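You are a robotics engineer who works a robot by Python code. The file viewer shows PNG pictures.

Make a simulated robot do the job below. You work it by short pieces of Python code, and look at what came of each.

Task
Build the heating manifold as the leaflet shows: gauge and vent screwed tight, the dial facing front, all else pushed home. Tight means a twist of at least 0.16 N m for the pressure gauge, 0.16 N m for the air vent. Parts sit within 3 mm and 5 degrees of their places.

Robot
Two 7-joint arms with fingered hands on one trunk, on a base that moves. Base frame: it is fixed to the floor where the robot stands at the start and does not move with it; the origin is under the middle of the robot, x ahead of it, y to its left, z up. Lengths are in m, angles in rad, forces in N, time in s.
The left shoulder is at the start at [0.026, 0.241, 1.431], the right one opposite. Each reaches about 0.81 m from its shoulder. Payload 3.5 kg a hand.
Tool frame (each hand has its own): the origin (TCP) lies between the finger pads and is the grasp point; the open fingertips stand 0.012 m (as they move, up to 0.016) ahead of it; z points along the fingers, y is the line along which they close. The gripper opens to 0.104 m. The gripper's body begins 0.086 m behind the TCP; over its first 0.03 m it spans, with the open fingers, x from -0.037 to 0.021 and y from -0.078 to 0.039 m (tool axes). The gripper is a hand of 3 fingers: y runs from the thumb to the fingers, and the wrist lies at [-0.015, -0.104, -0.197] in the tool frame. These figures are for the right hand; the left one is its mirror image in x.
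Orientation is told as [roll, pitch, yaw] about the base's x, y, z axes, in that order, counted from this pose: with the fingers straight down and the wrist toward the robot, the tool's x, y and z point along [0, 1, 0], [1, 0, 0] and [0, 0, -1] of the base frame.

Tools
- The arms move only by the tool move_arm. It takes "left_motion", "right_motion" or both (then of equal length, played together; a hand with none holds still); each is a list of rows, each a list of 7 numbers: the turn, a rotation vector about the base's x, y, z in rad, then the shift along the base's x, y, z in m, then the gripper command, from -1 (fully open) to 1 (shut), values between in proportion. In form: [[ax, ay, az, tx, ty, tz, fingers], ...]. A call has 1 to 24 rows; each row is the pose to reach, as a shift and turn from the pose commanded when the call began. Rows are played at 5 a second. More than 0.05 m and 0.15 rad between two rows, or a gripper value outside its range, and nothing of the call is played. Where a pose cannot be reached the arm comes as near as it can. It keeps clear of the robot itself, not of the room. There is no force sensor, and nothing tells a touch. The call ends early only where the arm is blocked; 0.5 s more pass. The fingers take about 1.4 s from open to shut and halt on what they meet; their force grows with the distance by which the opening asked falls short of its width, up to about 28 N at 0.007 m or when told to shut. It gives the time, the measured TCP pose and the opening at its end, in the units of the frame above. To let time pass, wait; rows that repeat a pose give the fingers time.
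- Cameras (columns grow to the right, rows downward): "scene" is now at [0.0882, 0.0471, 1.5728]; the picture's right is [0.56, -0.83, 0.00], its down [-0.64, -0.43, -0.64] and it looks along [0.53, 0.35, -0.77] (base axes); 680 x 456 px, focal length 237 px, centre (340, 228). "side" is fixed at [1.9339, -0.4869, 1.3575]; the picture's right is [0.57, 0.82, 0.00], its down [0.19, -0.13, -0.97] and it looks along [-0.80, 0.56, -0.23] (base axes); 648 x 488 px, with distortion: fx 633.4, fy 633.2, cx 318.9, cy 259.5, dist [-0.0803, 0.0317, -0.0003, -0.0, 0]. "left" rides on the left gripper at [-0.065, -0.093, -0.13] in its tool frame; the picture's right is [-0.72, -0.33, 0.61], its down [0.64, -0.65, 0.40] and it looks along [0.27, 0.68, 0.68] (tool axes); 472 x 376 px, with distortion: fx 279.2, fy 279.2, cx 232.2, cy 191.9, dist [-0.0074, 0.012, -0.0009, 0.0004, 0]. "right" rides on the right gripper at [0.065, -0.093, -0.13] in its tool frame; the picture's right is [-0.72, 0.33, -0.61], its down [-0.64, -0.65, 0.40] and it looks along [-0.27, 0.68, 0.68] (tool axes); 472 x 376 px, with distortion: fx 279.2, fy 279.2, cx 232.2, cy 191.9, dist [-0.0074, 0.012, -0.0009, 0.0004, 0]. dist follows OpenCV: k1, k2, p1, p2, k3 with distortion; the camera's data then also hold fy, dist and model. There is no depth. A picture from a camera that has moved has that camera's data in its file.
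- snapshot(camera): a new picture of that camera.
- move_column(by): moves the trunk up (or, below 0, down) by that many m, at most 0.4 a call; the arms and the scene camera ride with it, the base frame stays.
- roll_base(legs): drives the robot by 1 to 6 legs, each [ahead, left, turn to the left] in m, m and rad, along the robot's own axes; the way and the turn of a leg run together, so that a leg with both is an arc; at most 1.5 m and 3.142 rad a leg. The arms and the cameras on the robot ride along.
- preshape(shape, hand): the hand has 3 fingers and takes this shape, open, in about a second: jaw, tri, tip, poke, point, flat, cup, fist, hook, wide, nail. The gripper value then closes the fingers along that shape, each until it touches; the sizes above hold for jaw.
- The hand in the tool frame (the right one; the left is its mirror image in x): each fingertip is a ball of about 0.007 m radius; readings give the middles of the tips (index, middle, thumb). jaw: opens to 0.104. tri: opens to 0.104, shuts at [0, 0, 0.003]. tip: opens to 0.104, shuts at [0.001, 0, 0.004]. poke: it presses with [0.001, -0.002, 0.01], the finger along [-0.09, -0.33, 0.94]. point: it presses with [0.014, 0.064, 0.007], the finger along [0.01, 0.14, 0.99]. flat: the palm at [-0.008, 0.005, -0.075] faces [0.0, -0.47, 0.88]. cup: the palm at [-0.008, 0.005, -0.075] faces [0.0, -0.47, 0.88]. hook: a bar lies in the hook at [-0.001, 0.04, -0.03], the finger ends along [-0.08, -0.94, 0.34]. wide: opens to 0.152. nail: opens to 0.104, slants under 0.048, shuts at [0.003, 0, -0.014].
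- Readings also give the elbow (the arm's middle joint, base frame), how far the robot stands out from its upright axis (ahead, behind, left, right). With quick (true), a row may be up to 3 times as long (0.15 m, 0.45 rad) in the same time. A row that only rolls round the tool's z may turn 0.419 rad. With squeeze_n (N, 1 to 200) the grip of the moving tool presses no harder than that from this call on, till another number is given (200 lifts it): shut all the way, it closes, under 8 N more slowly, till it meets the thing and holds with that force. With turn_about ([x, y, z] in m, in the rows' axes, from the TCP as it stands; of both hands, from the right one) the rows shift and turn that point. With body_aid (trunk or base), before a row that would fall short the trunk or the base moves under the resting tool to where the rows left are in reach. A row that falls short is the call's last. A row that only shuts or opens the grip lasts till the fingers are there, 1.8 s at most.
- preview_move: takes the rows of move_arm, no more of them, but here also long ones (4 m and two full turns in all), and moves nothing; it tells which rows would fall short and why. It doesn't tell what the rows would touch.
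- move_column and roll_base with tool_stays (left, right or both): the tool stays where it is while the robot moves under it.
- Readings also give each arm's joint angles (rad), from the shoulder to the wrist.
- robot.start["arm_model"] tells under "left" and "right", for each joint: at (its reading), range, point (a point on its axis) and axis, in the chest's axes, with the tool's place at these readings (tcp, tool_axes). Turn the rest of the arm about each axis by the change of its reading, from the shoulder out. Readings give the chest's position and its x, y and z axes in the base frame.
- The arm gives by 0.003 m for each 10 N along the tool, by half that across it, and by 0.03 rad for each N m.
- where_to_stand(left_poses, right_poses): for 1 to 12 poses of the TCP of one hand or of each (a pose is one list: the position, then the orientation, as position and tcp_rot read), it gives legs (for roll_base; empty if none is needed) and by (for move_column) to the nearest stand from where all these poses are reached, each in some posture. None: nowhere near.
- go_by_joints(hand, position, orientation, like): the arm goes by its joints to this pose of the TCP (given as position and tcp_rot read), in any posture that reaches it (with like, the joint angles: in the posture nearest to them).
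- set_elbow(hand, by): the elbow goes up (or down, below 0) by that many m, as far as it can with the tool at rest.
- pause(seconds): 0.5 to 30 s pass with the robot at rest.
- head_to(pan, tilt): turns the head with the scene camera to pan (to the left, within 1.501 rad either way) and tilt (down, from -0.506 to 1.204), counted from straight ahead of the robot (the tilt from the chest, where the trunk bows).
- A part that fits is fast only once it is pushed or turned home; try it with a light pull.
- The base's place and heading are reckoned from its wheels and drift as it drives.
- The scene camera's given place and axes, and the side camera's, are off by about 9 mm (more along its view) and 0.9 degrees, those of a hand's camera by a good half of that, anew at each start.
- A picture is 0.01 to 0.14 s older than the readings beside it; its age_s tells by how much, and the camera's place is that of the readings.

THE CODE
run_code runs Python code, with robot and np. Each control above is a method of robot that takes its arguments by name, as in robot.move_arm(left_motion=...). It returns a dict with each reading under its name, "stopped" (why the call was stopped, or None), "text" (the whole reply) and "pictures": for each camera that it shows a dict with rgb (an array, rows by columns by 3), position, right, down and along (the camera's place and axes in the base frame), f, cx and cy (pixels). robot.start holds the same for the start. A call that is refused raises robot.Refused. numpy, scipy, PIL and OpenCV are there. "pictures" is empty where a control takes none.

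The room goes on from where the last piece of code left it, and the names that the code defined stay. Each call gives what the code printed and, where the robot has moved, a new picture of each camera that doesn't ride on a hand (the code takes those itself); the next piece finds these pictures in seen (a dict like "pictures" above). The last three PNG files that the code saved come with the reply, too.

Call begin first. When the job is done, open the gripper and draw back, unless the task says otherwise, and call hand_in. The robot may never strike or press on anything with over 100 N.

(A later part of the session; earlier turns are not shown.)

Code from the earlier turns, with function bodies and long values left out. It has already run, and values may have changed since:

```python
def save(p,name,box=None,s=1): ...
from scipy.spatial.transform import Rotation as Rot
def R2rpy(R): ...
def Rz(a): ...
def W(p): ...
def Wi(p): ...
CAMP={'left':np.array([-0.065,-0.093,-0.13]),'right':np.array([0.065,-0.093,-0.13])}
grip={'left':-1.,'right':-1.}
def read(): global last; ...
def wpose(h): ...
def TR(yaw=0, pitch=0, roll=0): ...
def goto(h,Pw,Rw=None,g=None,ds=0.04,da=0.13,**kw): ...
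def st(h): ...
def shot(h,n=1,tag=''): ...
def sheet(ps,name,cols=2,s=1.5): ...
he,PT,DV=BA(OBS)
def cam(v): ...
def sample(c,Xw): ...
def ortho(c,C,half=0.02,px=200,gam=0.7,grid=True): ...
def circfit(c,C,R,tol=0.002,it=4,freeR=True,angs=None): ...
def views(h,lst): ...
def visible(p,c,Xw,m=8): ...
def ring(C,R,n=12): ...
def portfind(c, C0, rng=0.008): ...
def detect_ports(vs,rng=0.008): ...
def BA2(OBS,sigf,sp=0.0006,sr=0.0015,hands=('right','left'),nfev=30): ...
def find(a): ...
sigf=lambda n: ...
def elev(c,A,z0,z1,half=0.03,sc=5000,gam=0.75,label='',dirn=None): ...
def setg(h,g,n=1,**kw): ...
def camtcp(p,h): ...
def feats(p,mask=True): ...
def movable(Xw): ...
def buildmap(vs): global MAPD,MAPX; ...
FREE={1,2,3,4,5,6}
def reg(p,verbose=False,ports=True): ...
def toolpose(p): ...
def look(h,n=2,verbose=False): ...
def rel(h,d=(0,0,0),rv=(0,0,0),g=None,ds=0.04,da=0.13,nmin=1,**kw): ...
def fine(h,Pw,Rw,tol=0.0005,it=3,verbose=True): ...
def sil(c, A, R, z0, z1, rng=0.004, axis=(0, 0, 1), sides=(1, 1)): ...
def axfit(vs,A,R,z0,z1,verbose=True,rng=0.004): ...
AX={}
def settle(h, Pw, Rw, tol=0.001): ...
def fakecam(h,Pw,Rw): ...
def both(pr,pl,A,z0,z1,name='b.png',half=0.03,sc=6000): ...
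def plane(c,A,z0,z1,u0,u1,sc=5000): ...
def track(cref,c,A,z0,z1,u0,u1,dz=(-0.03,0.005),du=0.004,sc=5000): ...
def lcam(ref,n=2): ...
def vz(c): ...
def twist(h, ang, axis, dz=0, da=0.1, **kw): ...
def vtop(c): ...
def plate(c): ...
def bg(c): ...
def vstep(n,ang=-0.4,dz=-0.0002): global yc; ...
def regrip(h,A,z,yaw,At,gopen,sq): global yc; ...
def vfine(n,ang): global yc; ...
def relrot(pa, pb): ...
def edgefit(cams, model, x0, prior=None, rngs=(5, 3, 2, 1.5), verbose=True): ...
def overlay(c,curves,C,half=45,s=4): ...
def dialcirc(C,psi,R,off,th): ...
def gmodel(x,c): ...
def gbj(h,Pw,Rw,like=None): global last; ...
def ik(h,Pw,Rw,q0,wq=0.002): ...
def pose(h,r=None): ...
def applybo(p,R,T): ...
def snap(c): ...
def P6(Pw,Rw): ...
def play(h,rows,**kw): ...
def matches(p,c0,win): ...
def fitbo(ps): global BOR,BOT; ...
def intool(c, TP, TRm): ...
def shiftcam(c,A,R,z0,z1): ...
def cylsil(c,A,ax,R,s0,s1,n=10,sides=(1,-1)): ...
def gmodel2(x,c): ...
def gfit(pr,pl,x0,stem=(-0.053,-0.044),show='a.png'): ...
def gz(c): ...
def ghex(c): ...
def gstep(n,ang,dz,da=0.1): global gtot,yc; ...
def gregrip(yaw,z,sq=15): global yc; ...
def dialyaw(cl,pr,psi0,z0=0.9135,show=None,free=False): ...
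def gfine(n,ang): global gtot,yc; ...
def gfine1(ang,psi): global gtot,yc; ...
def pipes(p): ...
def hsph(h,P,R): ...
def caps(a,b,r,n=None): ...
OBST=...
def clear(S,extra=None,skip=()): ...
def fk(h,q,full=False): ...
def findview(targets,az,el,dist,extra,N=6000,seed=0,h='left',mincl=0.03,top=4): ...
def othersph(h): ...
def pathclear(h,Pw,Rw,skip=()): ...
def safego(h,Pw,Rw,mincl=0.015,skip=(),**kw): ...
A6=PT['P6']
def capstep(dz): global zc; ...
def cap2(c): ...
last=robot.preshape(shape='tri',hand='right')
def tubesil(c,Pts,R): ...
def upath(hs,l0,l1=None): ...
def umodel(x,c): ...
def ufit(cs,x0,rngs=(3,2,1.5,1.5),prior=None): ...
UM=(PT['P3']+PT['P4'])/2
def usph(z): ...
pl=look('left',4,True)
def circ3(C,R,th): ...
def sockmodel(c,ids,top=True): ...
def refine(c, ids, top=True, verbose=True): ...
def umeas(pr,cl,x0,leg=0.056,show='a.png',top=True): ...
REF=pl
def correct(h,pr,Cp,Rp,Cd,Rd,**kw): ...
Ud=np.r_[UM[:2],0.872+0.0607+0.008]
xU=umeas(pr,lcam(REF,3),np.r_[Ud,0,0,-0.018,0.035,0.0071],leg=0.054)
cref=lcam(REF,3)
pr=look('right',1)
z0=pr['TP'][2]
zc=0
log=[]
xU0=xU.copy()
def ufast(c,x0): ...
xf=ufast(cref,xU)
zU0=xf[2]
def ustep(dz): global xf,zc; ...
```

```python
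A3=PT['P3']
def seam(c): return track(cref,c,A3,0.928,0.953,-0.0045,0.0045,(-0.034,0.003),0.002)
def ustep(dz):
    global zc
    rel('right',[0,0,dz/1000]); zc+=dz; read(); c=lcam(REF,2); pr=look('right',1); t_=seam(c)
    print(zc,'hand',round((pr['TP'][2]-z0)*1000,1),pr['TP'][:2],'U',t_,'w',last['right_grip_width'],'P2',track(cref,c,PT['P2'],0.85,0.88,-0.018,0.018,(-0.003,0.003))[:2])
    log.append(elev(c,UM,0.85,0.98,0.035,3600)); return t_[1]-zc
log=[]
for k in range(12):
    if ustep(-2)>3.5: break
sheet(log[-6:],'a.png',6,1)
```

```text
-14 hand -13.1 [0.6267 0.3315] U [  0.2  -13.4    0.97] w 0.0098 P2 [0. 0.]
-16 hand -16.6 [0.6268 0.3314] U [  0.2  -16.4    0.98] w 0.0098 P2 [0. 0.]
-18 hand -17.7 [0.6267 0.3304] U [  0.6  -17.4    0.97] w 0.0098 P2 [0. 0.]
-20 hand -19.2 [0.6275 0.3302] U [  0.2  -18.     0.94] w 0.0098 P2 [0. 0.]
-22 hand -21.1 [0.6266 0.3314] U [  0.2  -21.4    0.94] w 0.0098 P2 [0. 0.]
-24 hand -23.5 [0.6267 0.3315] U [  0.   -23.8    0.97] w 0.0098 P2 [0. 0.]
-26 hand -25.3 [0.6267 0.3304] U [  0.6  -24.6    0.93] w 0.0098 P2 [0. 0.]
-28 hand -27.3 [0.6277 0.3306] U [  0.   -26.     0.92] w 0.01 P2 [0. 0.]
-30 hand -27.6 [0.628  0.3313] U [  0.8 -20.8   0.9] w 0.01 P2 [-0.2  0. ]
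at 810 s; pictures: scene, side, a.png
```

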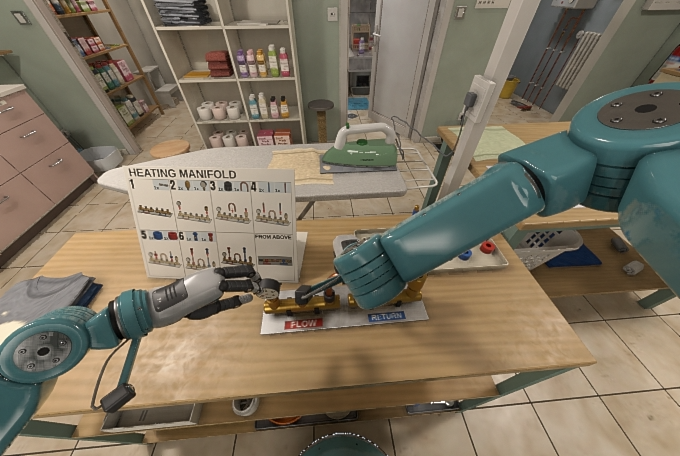

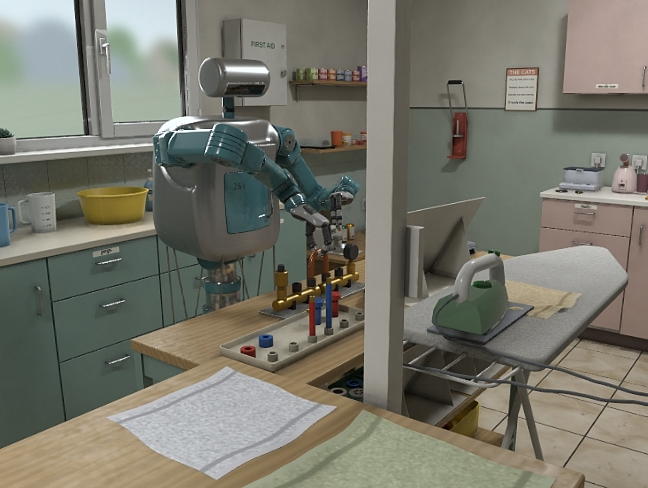

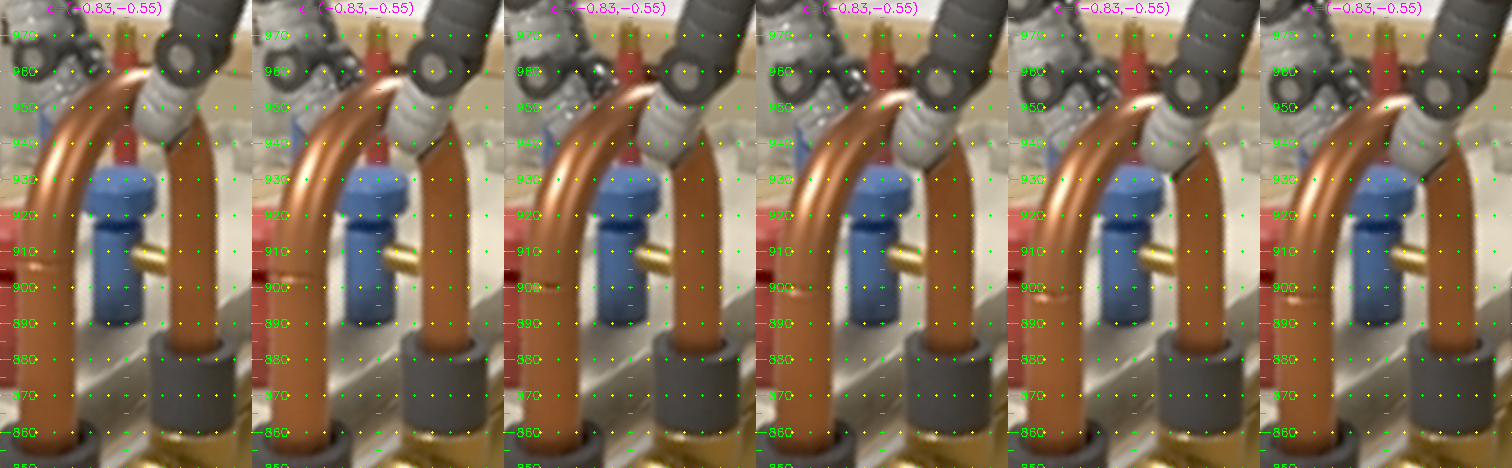

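```python
cU=lcam(REF,3)
def seam(c): 
    t=track(cU,c,A3,0.900,0.925,-0.0045,0.0045,(-0.008,0.008),0.002); t[1]-=27.4; return t
log=[]
for dz in (-1.5,-1.5,3,2.5,1,1,1): ustep(dz)
sheet(log[-6:],'a.png',6,1)
```

```text
-31.5 hand -28.1 [0.6273 0.3315] U [  0.2  -27.4    0.98] w 0.0101 P2 [-0.2  0. ]
-33.0 hand -33.3 [0.6268 0.3319] U [  0.   -27.8    0.94] w 0.0089 P2 [-0.2 -0.2]
-30.0 hand -32.7 [0.6267 0.3314] U [  0.8  -27.4    0.98] w 0.0086 P2 [0.2 0. ]
-27.5 hand -32.1 [0.6266 0.3312] U [  1.   -27.4    0.96] w 0.0082 P2 [0.4 0. ]
-26.5 hand -27.5 [0.6258 0.3303] U [ -0.8  -35.4    0.69] w 0.0033 P2 [0. 0.]
-25.5 hand -25.8 [0.626  0.3311] U [ -0.4  -31.8    0.67] w 0.0033 P2 [0. 0.]
-24.5 hand -24.6 [0.6251 0.3311] U [ -0.6  -33.8    0.69] w 0.0033 P2 [0. 0.]
at 819 s; pictures: scene, side, a.png
```

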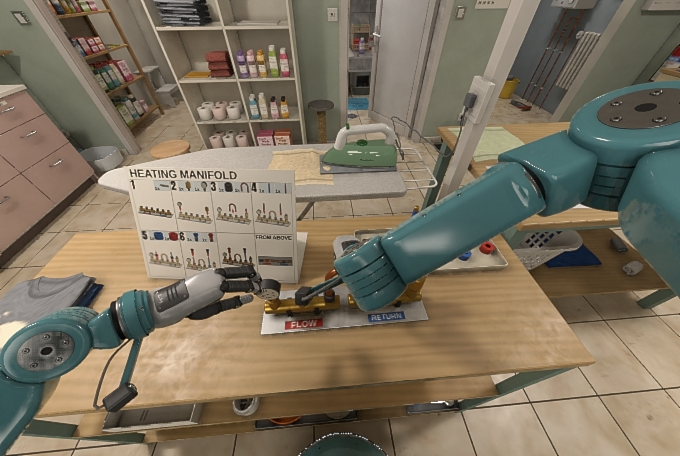

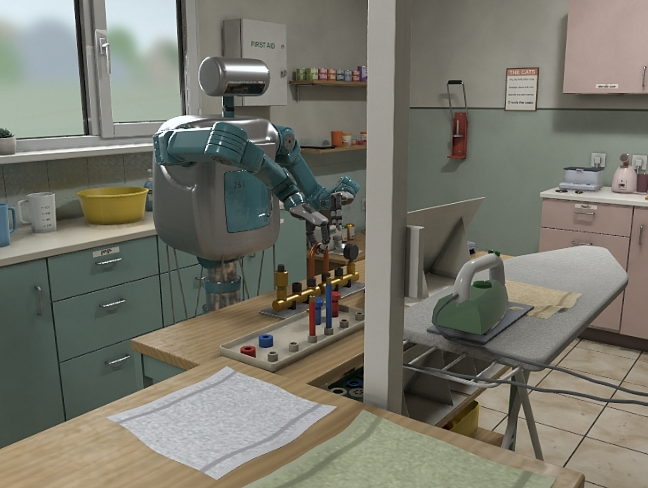

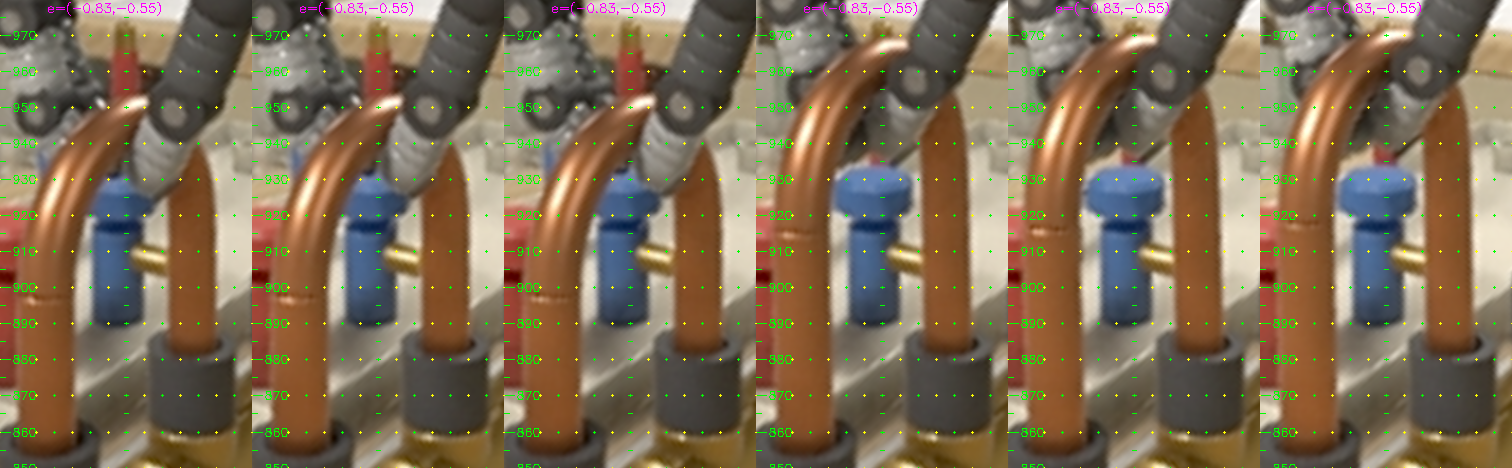

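```python
def seam(c): 
    t=track(cU,c,A3,0.900,0.925,-0.0045,0.0045,(-0.004,0.024),0.002); t[1]-=27.4; return t
log=[]
for dz in (-3,-3,-3,-3,-3,-3): ustep(dz)
sheet(log[-6:],'a.png',6,1)
save(look('right'),'b.png',None,2)
```

```text
-27.5 hand -27.8 [0.6252 0.3311] U [  0.   -12.     0.94] w 0.0023 P2 [0. 0.]
-30.5 hand -30.0 [0.6254 0.3313] U [ -0.2  -14.8    0.93] w 0.0023 P2 [0. 0.]
-33.5 hand -33.2 [0.6263 0.3301] U [ -0.2  -16.8    0.97] w 0.0023 P2 [0. 0.]
-36.5 hand -37.1 [0.6262 0.3312] U [ -0.8  -21.6    0.99] w 0.0023 P2 [0. 0.]
-39.5 hand -40.1 [0.6273 0.3311] U [ -1.4  -24.6    0.92] w 0.0023 P2 [0. 0.]
-42.5 hand -43.2 [0.6264 0.3311] U [ -1.   -27.8    0.98] w 0.0023 P2 [0. 0.]
at 825 s; pictures: scene, side, a.png, b.png
```

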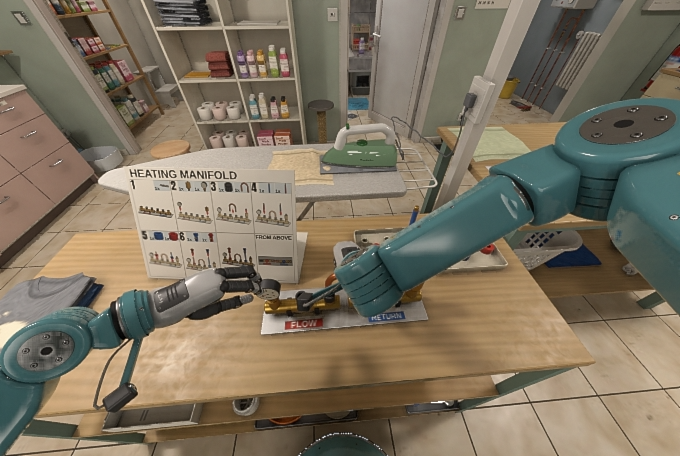

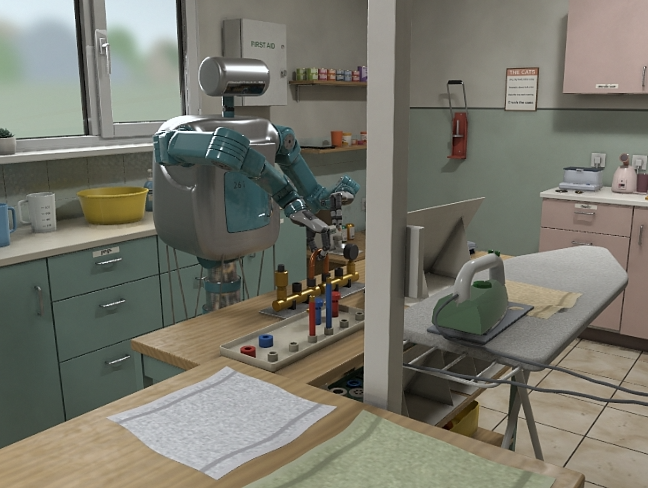

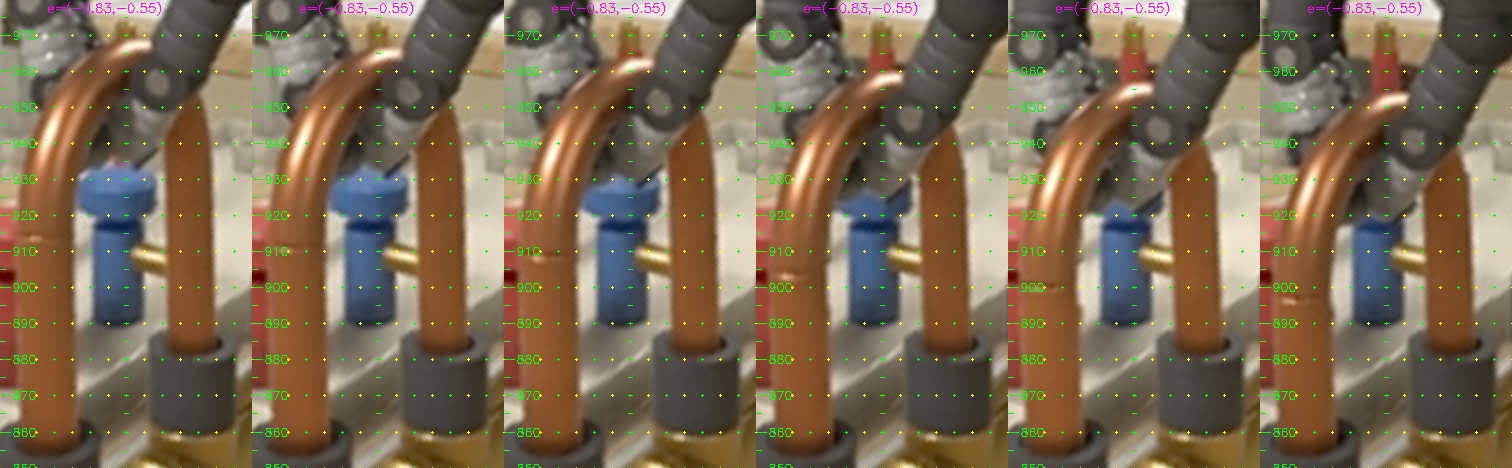

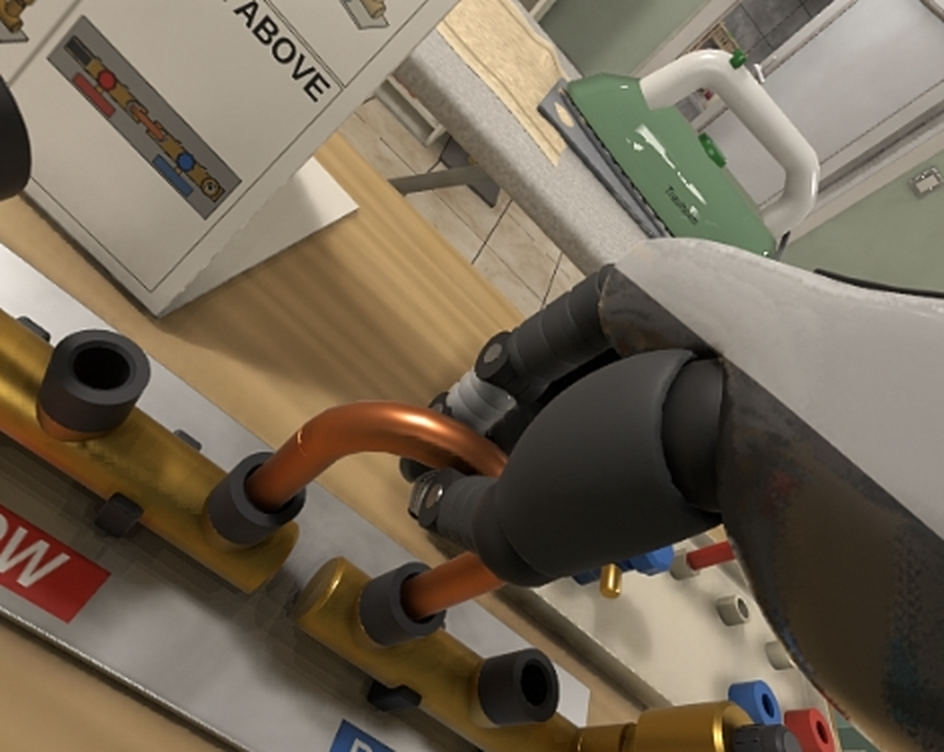

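```python
rel('right',[0,0,-0.002]); setg('right',0.0); read(); print(last['right_fingertips']); print('after release',seam(lcam(REF,3)))
rel('right',[0,0,0.065],ds=0.012)
def poke(A,ztop,trk,yaw=0.3,over=8,step=1.5,show=(0.85,0.98,0.035,3600),dirn=None):
    global last
    if last['right_shape']!='poke': last=robot.preshape(shape='poke',hand='right'); grip['right']=-1
    Rp=TR(yaw,0.28); Pt=np.r_[A[:2],ztop+0.007+0.003]-Rp@np.array([0.0019,0,0.0028])
    read(); goto('right',Pt+[0,0,0.015],Rp,ds=0.02); goto('right',Pt,Rp,ds=0.005); pr=settle('right',Pt,Rp,0.0006); z0=pr['TP'][2]; zc=0; log=[]
    for k in range(25):
        rel('right',[0,0,-step/1000]); zc-=step; read(); c=lcam(REF,2); pr=look('right',1); hz=(pr['TP'][2]-z0)*1000
        print(zc,'hand',round(hz,1),((pr['TP'][:2]-Pt[:2])*1000).round(1),'part',trk(c)); log.append(elev(c,A,*show))
        if hz-zc>over or np.linalg.norm(pr['TP'][:2]-Pt[:2])>0.004: break
    rel('right',[0,0,0.005-zc/1000],ds=0.005); read(); c=lcam(REF,3); print('after',trk(c)); log.append(elev(c,A,*show))
    return log
log=poke(UM,0.950,seam,0.3)
sheet(log[-6:],'a.png',6,1)
```

```text
[[0.0085, 0.0316, 0.0045], [-0.0092, 0.0335, 0.0032], [-0.0002, -0.0343, 0.0025]]
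after release [  0.4  -28.     0.94]
err mm [-0.6551  0.2616  0.2792] mrad [ 0.043  -0.7814  0.7743]
  now [-0.6775  0.4627 -0.9786] [ 0.1694 -1.0341  0.6584]
-1.5 hand -2.2 [ 0.9 -0.3] part [  0.6  -28.     0.95]
-3.0 hand -2.7 [ 0.6 -0.2] part [  0.6  -27.6    0.98]
-4.5 hand -3.4 [ 0.4 -0.3] part [  0.2  -27.6    0.97]
-6.0 hand -3.6 [ 0.  -0.2] part [  0.4  -27.6    0.98]
-7.5 hand -4.1 [0. 0.] part [  0.2  -27.6    0.98]
-9.0 hand -4.3 [-0.1 -0.3] part [  0.   -27.8    0.95]
-10.5 hand -4.4 [-0.5 -0.4] part [ -0.2  -27.8    0.96]
-12.0 hand -4.9 [-0.2 -0.1] part [ -0.2  -28.     0.95]
-13.5 hand -4.9 [-0.1 -0.1] part [ -0.2  -28.     0.97]
after [  0.4  -27.8    0.96]
at 847 s; pictures: scene, side, a.png
```

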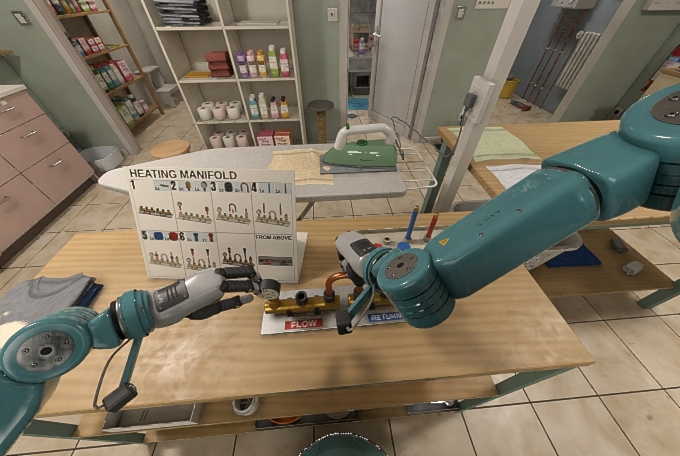

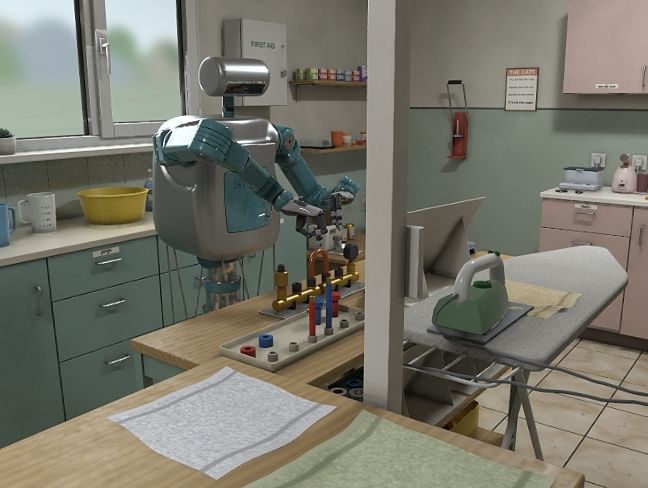

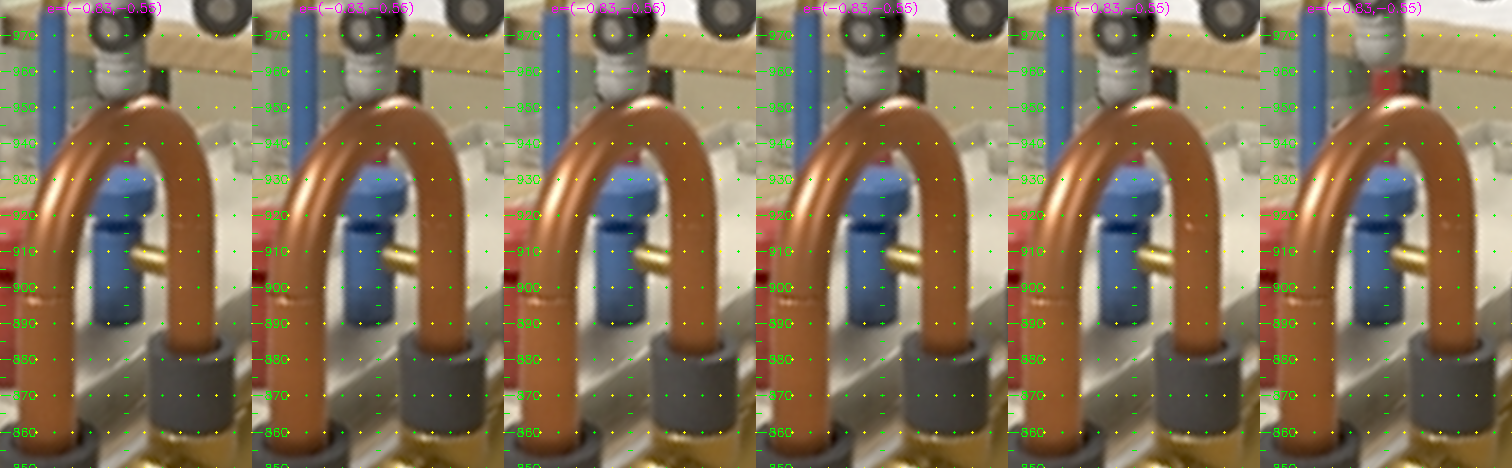

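```python
rel('right',[0,0,0.03],ds=0.015)
last=robot.preshape(shape='tri',hand='right'); grip['right']=-1; setg('right',0.3)
Pg=np.r_[UM[:2]+[0.0005,0],0.943+0.003]
goto('right',Pg+[0,0,0.03],TR(-0.018)); goto('right',Pg,TR(-0.018),ds=0.01); settle('right',Pg,TR(-0.018),0.0006)
setg('right',1,squeeze_n=12); read(); pr=look('right',1); z0=pr['TP'][2]; zc=0; log=[]; print(seam(lcam(REF,2)))
for dz in (1,1,0.7): ustep(dz)
setg('right',0.1); read(); print(seam(lcam(REF,2)))
rel('right',[0,0,0.06],ds=0.02)
```

```text
err mm [0.1689 1.9725 1.2167] mrad [ 2.9232 -1.0574  4.2743]
  now [ 0.0583 -0.5973 -1.3886] [4.4072 3.6857 0.475 ]
[  0.8  -27.4    0.98]
1 hand 0.3 [0.6267 0.3308] U [  1.2  -27.4    0.99] w 0.0102 P2 [0.2 0.2]
2 hand 0.6 [0.6271 0.331 ] U [  1.   -27.4    0.98] w 0.0102 P2 [0.2 0. ]
2.7 hand 1.2 [0.6266 0.331 ] U [  1.2  -27.4    0.98] w 0.0097 P2 [0.2 0. ]
[  0.6  -27.4    0.98]
at 863 s; pictures: scene, side
```

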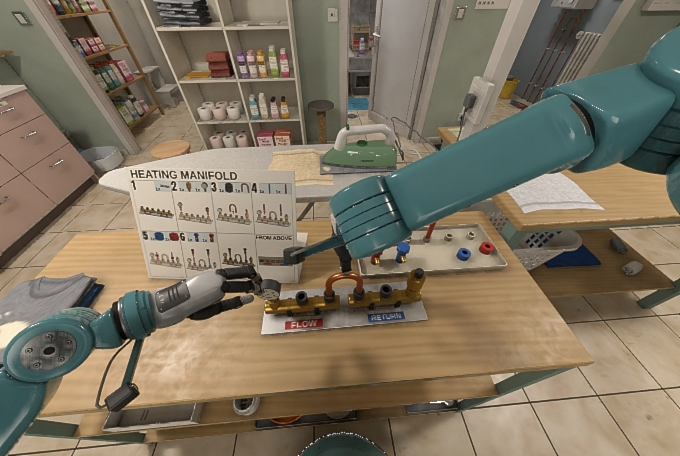

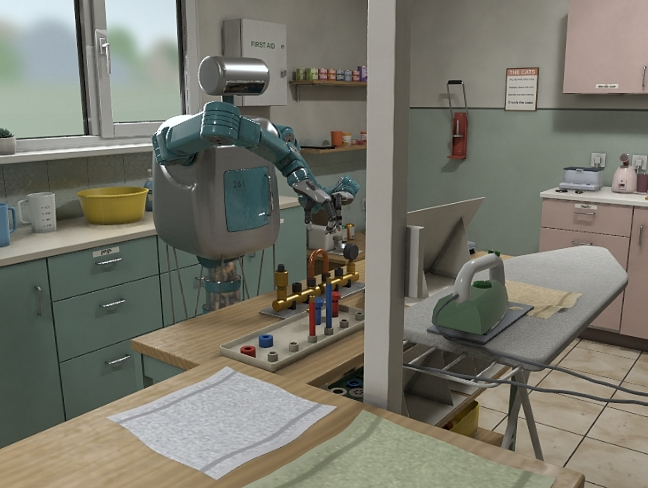

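```python
OBST['U']=np.r_[caps([0.6267,0.3655,0.88],[0.6267,0.3655,0.92],0.01),caps([0.6254,0.2956,0.88],[0.6254,0.2956,0.92],0.01),[[0.626,0.3305,0.925,0.027]],[[0.626,0.35,0.935,0.012]],[[0.626,0.31,0.935,0.012]]]
goto('right',[0.623,0.166,1.0],TR(0.3),g=0.35)
Pg=np.r_[A6[:2],0.937]-TR(0.3)@np.array([-0.0003,0.0005,0])
goto('right',Pg+[0,0,0.02],TR(0.3)); settle('right',Pg+[0,0,0.02],TR(0.3)); rel('right',[0,0,-0.02],ds=0.007); pb=settle('right',Pg,TR(0.3),0.0006)
setg('right',1,squeeze_n=8); read(); pr=look('right',2); z0=pr['TP'][2]; c0=lcam(REF,4); ims=[elev(c0,A6,0.91,0.96,0.02,6000,0.6)];zc=0
for dz in (1,1,0.7):
    rel('right',[0,0,dz/1000]); zc+=dz; read(); pr=look('right',2); c=lcam(REF,4); print(zc,round((pr['TP'][2]-z0)*1000,2),track(c0,c,A6,0.932,0.943,-0.004,0.006,(-0.004,0.004))); ims.append(elev(c,A6,0.91,0.96,0.02,6000,0.6))
sheet(ims,'a.png',4,1.4)
```

```text
err mm [ 1.4454 -2.6681  0.9372] mrad [0.724  2.262  1.4085]
  now [0.0149 1.5697 0.8282] [-1.0734 -6.1653  1.6526]
err mm [1.3754 2.0463 1.7247] mrad [ 0.0316 -6.0161  1.2854]
  now [ 0.9172 -0.458  -0.0829] [-0.2228  2.5598  1.7298]
1 0.35 [-0.2  0.   1. ]
2 0.38 [-0.2  0.   1. ]
2.7 0.81 [0. 0. 1.]
at 874 s; pictures: scene, side, a.png
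```

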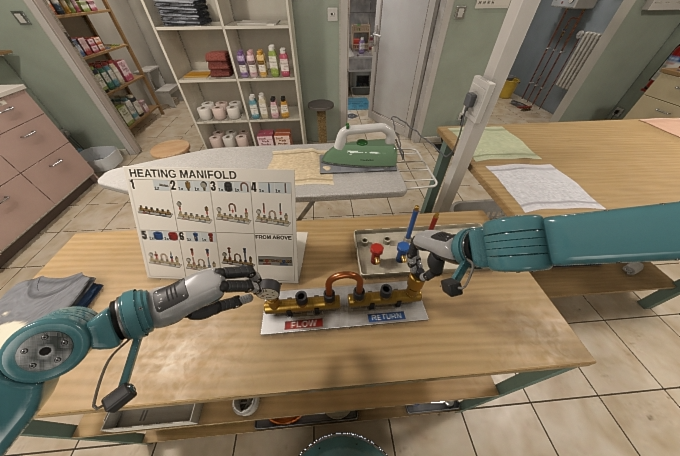

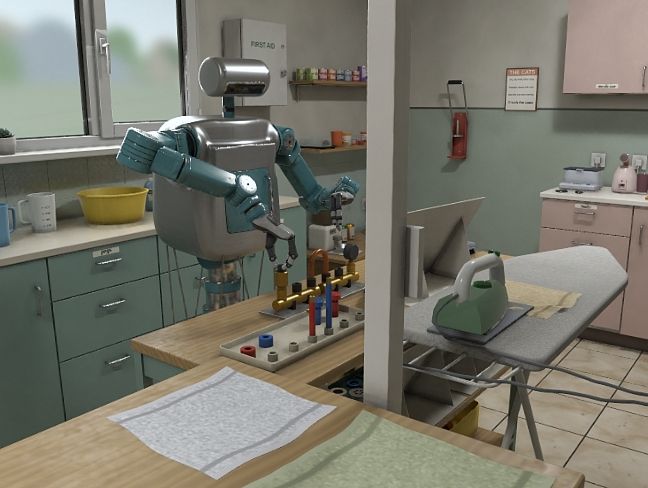

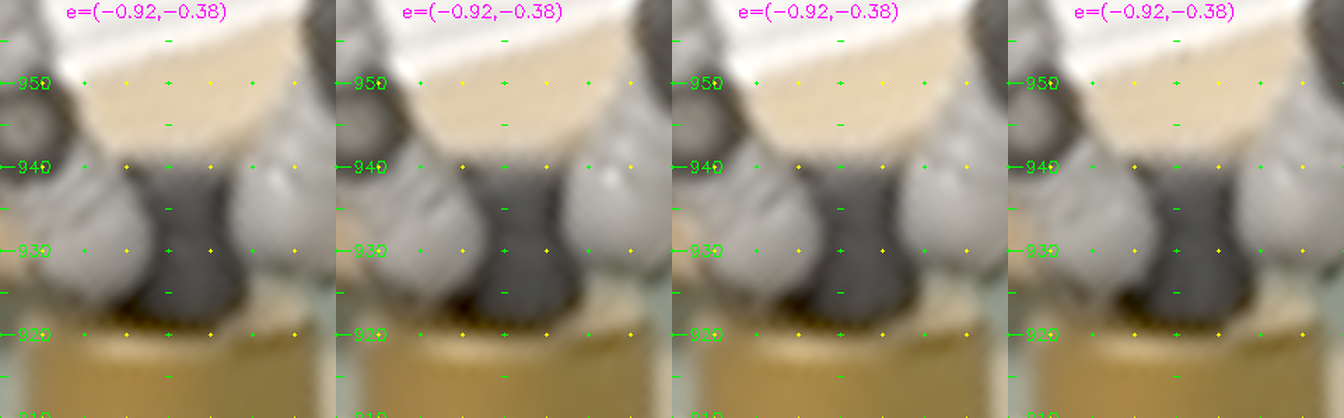

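```python
rel('right',[0,0,-0.002]); setg('right',0.2); rel('right',[0,0,0.07],ds=0.02)
def pmodel(x,c):
    # pipe: x[:3] = top centre, x[3:5] = lean
    ax=np.array([x[3],x[4],1.0]);ax/=np.linalg.norm(ax); out=[]
    for s0,s1,R,sides in c['segs']: out+=cylsil(c,x[:3],ax,R,s0,s1,max(4,int((s1-s0)/0.003)),sides)
    return out
def pick_pipe(n,ztop,yaw=-0.03):
    Pg=np.r_[AX[n],ztop-0.0265]-TR(yaw)@np.array([0,0.001,0])
    goto('right',[Pg[0],Pg[1],max(ztop+0.03,0.985)],TR(yaw),g=0.25); goto('right',[Pg[0],Pg[1],ztop+0.02],TR(yaw)); p=settle('right',[Pg[0],Pg[1],ztop+0.02],TR(yaw))
    print('pipe offset',sil(cam(p),AX[n],0.007,ztop-0.06,ztop-0.02)[1]*1000)
    rel('right',[0,0,-0.0465],ds=0.01); p0=settle('right',Pg,TR(yaw),0.0006); e,o=sil(cam(p0),AX[n],0.007,ztop-0.085,ztop-0.055)[:2]; print('pipe offset',o*1000)
    setg('right',1,squeeze_n=15); read(); p1=look('right'); print(last['right_grip_width'],last['right_fingertips'],p1['TP'],R2rpy(p1['TR']))
    rel('right',[0,0,0.03],ds=0.006); read(); p2=look('right'); print(last['right_grip_width'],last['right_fingertips'])
    sheet([p['rgb'][130:376,100:346] for p in (p0,p1,p2)],'a.png',3,1.9)
goto('right',[0.74,0.12,1.0],TR(0))
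pick_pipe('bp',0.948)
```

```text
err mm [-1.5528  1.2053  0.0689] mrad [4.8689 0.0345 3.4526]
  now [ 0.3511  0.5651 -0.3545] [-3.7971  0.5142  3.0628]
pipe offset 0.39999999999997327
err mm [2.6437 0.6791 0.1993] mrad [-4.1301 -0.5501  4.1905]
  now [ 0.2142 -1.0967  0.6296] [ 3.3674 -1.6683 -4.5633]
pipe offset 0.4999999999999727
0.0054 [[0.0094, 0.0055, 0.0042], [-0.009, 0.0072, 0.0037], [0.0009, -0.0137, 0.0023]] [0.8195 0.109  0.921 ] [-0.0034  0.001  -0.0258]
0.0054 [[0.0094, 0.0055, 0.0042], [-0.009, 0.0072, 0.0037], [0.0002, -0.0137, 0.0032]]
at 889 s; pictures: scene, side, a.png
```

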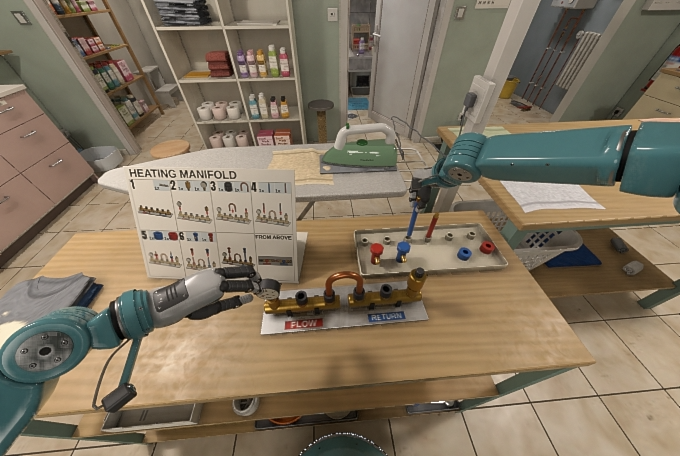

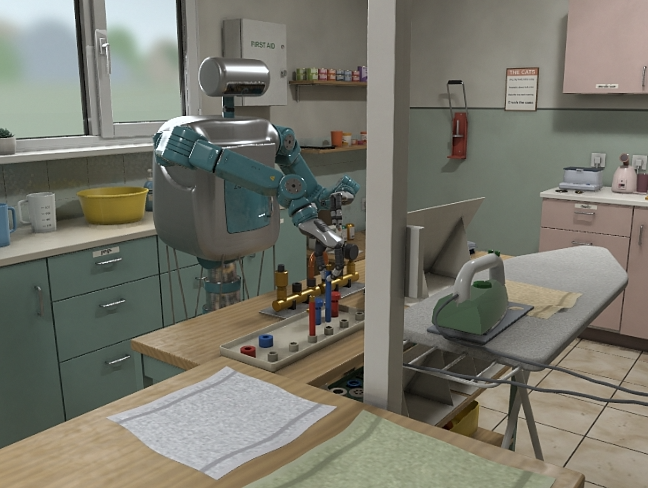

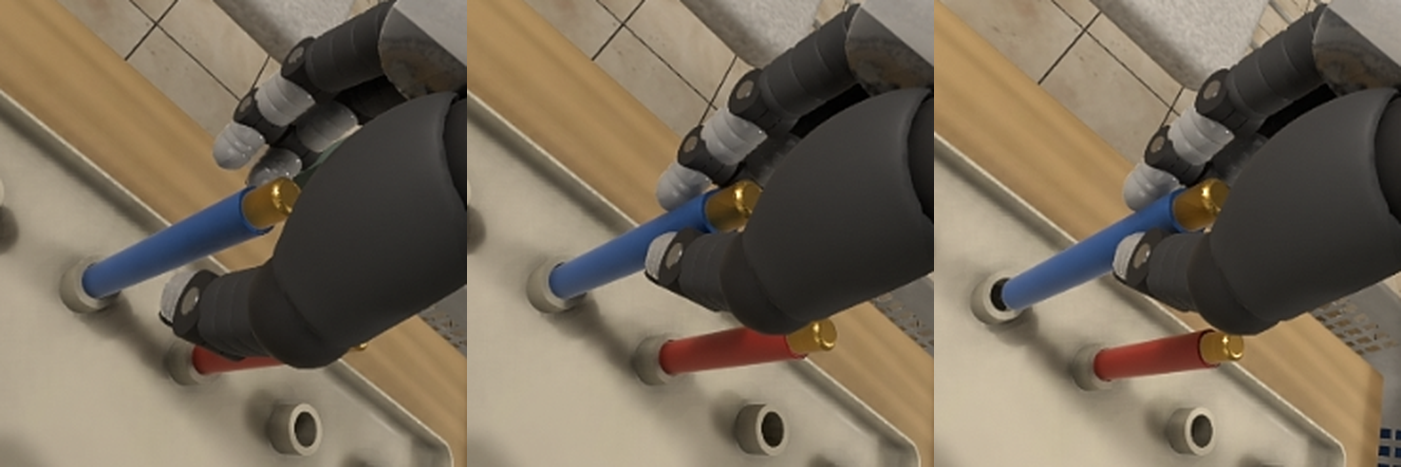

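```python
del OBST['bp']
rel('right',[0,0,0.125],ds=0.025); A5=PT['P5']
goto('right',[A5[0],A5[1],1.075],TR(0.55),ds=0.025,da=0.08); goto('right',[A5[0],A5[1],1.01],TR(0.55),ds=0.02); st('right')
ex=np.concatenate([hsph('right',[A5[0],A5[1],z],TR(y)) for z in (0.9,0.96,1.01,1.06) for y in (0.0,0.55)]+[caps([A5[0],A5[1],0.87],[A5[0],A5[1],1.05],0.02)])
V=findview([[A5[0],A5[1],0.85],[A5[0],A5[1],1.07]],(1.9,2.5),(0.0,0.35),(0.2,0.40),ex,20000,mincl=0.035,top=6)
```

```text
right [0.6234 0.2312 1.0099] rpy [0.003  0.002  0.5521] w 0.006 q [2.016, 0.901, -2.068, 2.244, 1.03, -0.838, 1.025] elb [ 0.4422 -0.0844  1.2935] chest [0.222  0.3768 1.2359]
P [0.6453 0.3525 1.0035] ang [-1.1   0.57  0.29] cl 0.037 az,el,d [2.15 0.34 0.25] q [ 0.32  0.08 -0.47  2.16  0.49 -1.09 -0.47]
P [0.6292 0.3292 1.0164] ang [-1.08  0.84 -0.21] cl 0.036 az,el,d [2.   0.31 0.26] q [ 0.43  0.25 -0.48  1.9   1.35 -0.83 -0.66]
P [0.6322 0.3494 1.0107] ang [-1.34  0.85  0.11] cl 0.041 az,el,d [1.96 0.22 0.28] q [ 0.41  0.31 -0.47  1.92  1.43 -0.82 -0.91]
P [0.6623 0.3651 1.0108] ang [-1.52  0.46  0.63] cl 0.052 az,el,d [1.95 0.26 0.27] q [ 0.47  0.27 -0.54  2.09  0.77 -0.99 -0.79]
P [0.603  0.3478 1.0109] ang [-1.13  0.83  0.15] cl 0.036 az,el,d [2.21 0.23 0.28] q [ 0.15  0.18 -0.42  2.2   0.88 -0.8  -0.64]
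P [0.6607 0.3467 1.0164] ang [-1.67  0.47  0.65] cl 0.037 az,el,d [1.9  0.27 0.26] q [ 0.55  0.29 -0.58  2.01  0.97 -0.95 -0.93]
257 candidates
at 896 s; pictures: scene, side
```

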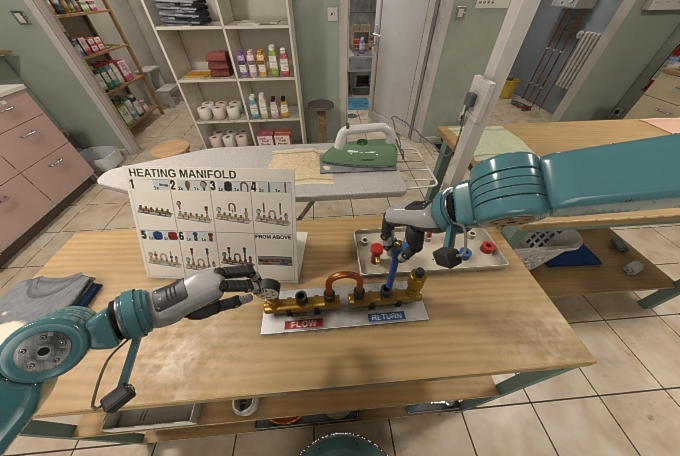

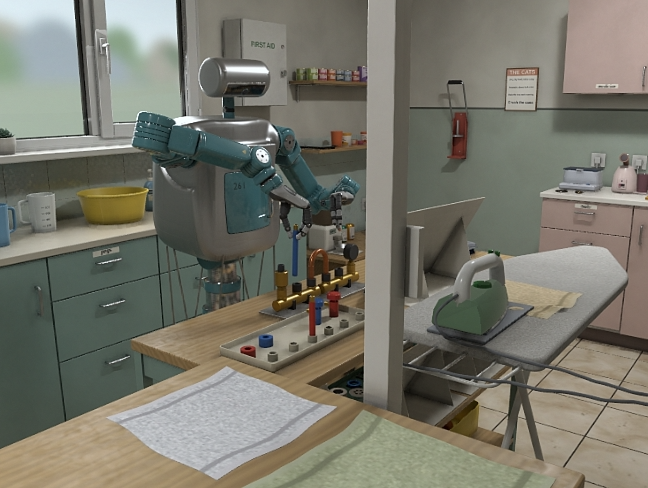

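```python
st('right'); st('left')
for v in V: print(np.round(v[0],3), np.round(v[1],2))
print(OBST.keys(), FREE)
```

```text
right [0.6234 0.2312 1.0099] rpy [0.003  0.002  0.5521] w 0.006 q [2.016, 0.901, -2.068, 2.244, 1.03, -0.838, 1.025] elb [ 0.4422 -0.0844  1.2935] chest [0.222  0.3768 1.2359]
left [0.5729 0.5015 0.9934] rpy [ 0.154  -0.685  -1.1969] w 0.0102 q [-0.003, 0.735, -0.131, 2.285, 1.491, -0.75, -0.827] elb [0.2476 0.8157 1.0091] chest [0.222  0.3768 1.2359]
[0.645 0.353 1.003] [-1.1   0.57  0.29]
[0.629 0.329 1.016] [-1.08  0.84 -0.21]
[0.632 0.349 1.011] [-1.34  0.85  0.11]
[0.662 0.365 1.011] [-1.52  0.46  0.63]
[0.603 0.348 1.011] [-1.13  0.83  0.15]
[0.661 0.347 1.016] [-1.67  0.47  0.65]
dict_keys(['man', 'gauge', 'vent', 'rp', 'bv', 'rv', 'U']) {2, 5}
at 896 s; pictures: none, as the robot has not moved
```

```python
pl=look('left',2); pr=look('right',2)
sheet([pl['rgb'],pr['rgb']],'a.png',2,1.6)
```

```text
at 896 s; pictures: a.png
```

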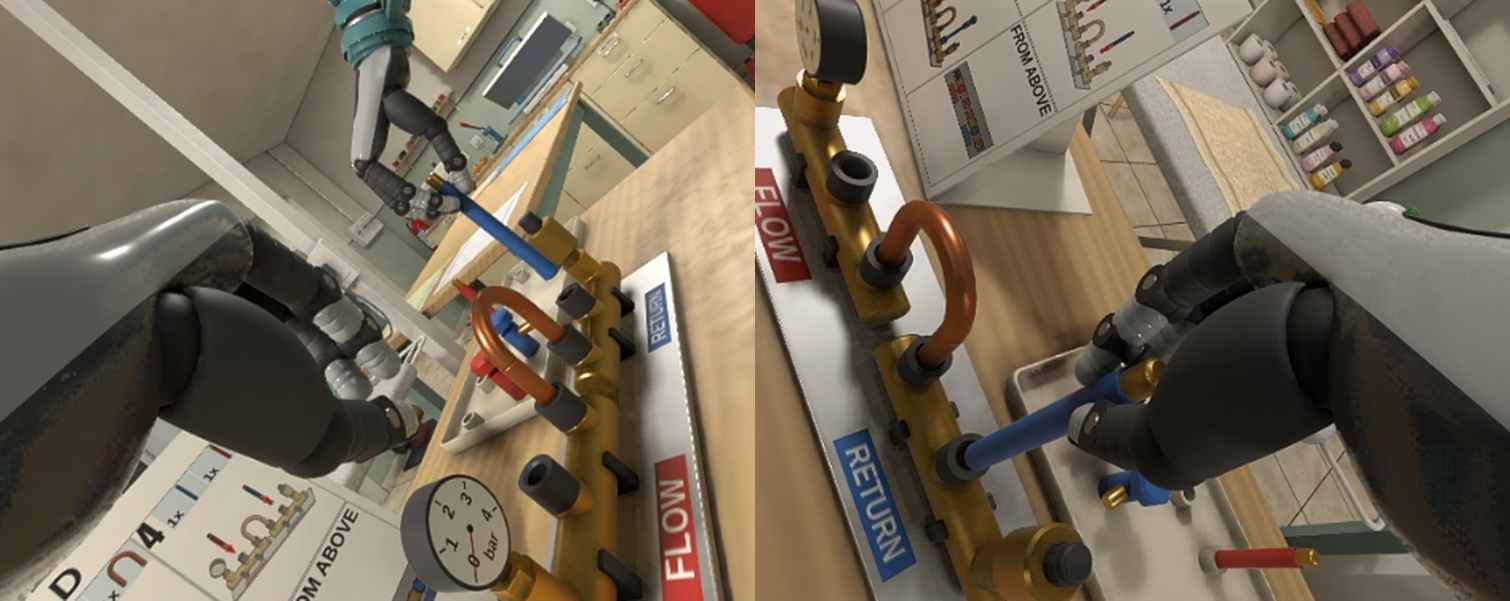

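```python
for v in V: print(np.round(v[0]+TR(*v[1])@CAMP['left'],3))
print(Wi(pl['position']),Wi(pr['position']))
OBST['rhand']=np.r_[hsph('right',*wpose('right')), caps(np.array([0.623,0.231,0.89]),np.array([0.623,0.231,1.04]),0.008)]
ok=safego('left',V[2][0],TR(*V[2][1])); print(ok); read(); st('left')
REF=look('left',4); pr=look('right',3)
sheet([REF['rgb'],pr['rgb']],'a.png',2,1.6)
```

```text
[0.496 0.429 1.043]
[0.519 0.459 1.042]
[0.521 0.481 1.022]
[0.527 0.471 1.03 ]
[0.463 0.448 1.022]
[0.542 0.471 1.032]
[0.4406 0.607  1.0272] [0.5115 0.2372 1.1408]
True
left [0.6314 0.3499 1.013 ] rpy [ 0.113  -0.844  -1.3539] w 0.0102 q [0.424, 0.34, -0.496, 1.922, 1.445, -0.798, -0.906] elb [0.3634 0.7029 0.9665] chest [0.2229 0.3767 1.2385]
at 898 s; pictures: scene, side, a.png
```

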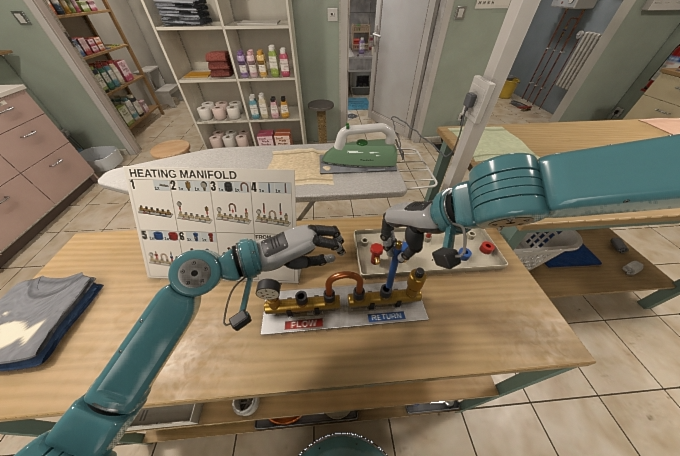

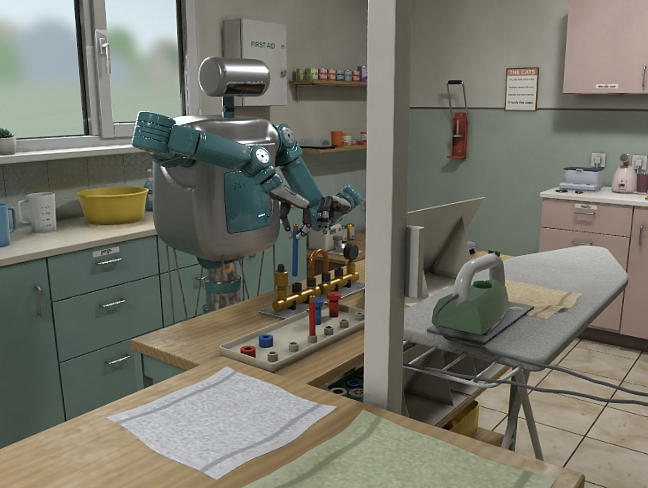

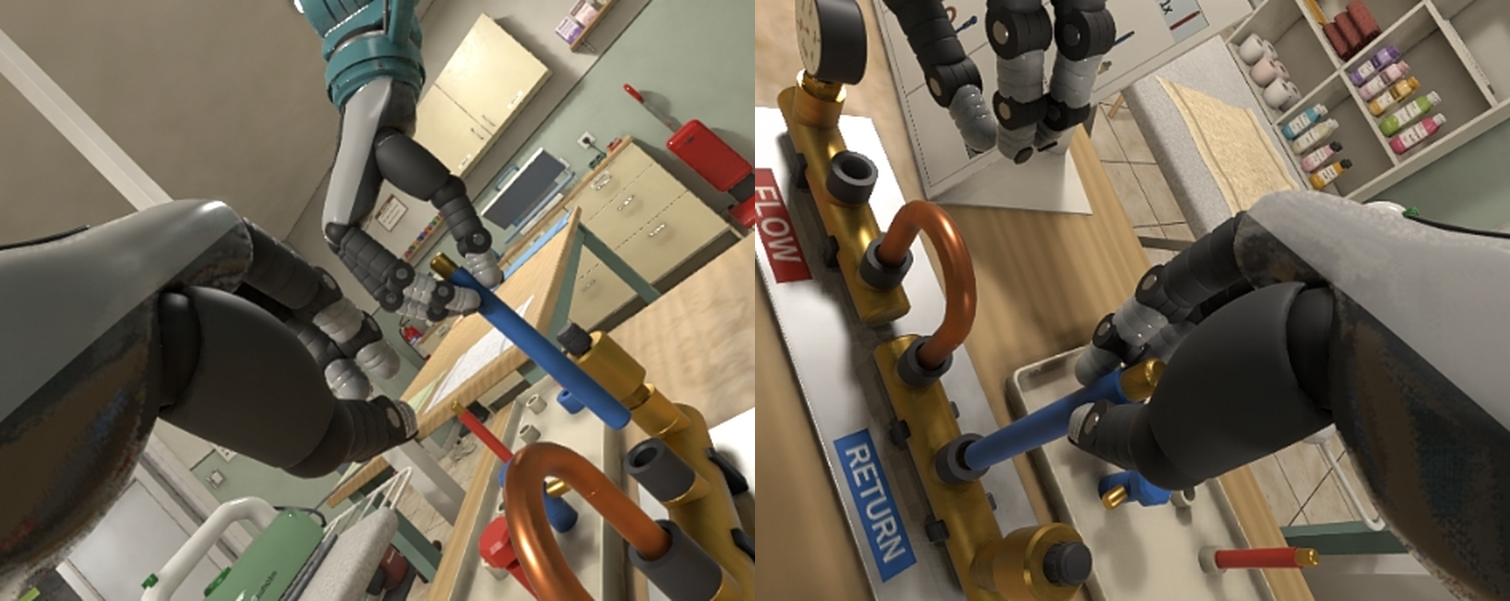

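```python
def pipefit(cl,cr,x0,segl,segr):
    cl=dict(cl);cr=dict(cr); cl['segs']=segl; cr['segs']=segr
    x=edgefit([cl,cr],pmodel,x0,prior=[0.004,0.004,0.0001,0.08,0.08],rngs=(6,4,2,1.5))
    return x,cl,cr
cl=refine(cam(REF),[5]); cr=refine(cam(pr),[5]); 
x0=np.r_[pr['TP']+[0,0,0.0265],0.03,0.01]
for c in (cl,cr):
    for z in (0.9,0.92,0.94,0.96,0.98): print(z,np.round(sil(c,PT[5] if 5 in PT else A5,0.0071,z-0.006,z+0.006,0.008)[1:3],4),end='; ')
    print()
sheet([elev(c,A5,0.85,1.05,0.035,3600) for c in (cl,cr)],'a.png',2,1)
```

```text
refine [-1.0319 -0.0044  0.2759]
refine [ 0.2738 -0.1502  0.0464]
0.9 [0.0053 0.007 ]; 0.92 [-0.004   0.0076]; 0.94 [0.0038 0.0072]; 0.96 [0.003  0.0071]; 0.98 [0.0023 0.0071]; 
0.9 [0.0013 0.0076]; 0.92 [0.0014 0.0075]; 0.94 [0.0013 0.0076]; 0.96 [0.0013 0.0075]; 0.98 [0.0011 0.0072];
at 898 s; pictures: a.png
```

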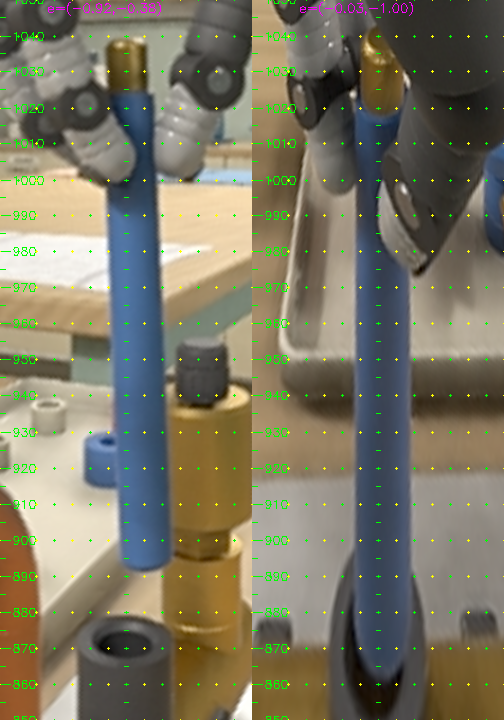

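```python
SL=[(-0.138,-0.045,0.0071,(1,-1)),(-0.012,-0.003,0.0057,(1,-1))]; SR=[(-0.138,-0.075,0.0071,(1,-1)),(-0.012,-0.002,0.0057,(1,-1))]
x0=np.array([0.6242,0.2300,1.039,0.04,0.0])
x,cl,cr=pipefit(cl,cr,x0,SL,SR)
ax=np.array([x[3],x[4],1]);ax/=np.linalg.norm(ax); print('bottom',x[:3]-ax*0.145,'A5',A5)
sheet([overlay(c,pmodel(x,c),x[:3]-ax*0.08,half=100,s=3) for c in (cl,cr)],'a.png',2,1)
```

```text
fit [0.6246 0.2298 1.039  0.0405 0.0027] inl 0.83 sd [0.0002 0.0002 0.0001 0.0017 0.0018]
bottom [0.6187 0.2294 0.8941] A5 [0.6242 0.2307 0.8722]
at 898 s; pictures: a.png
```

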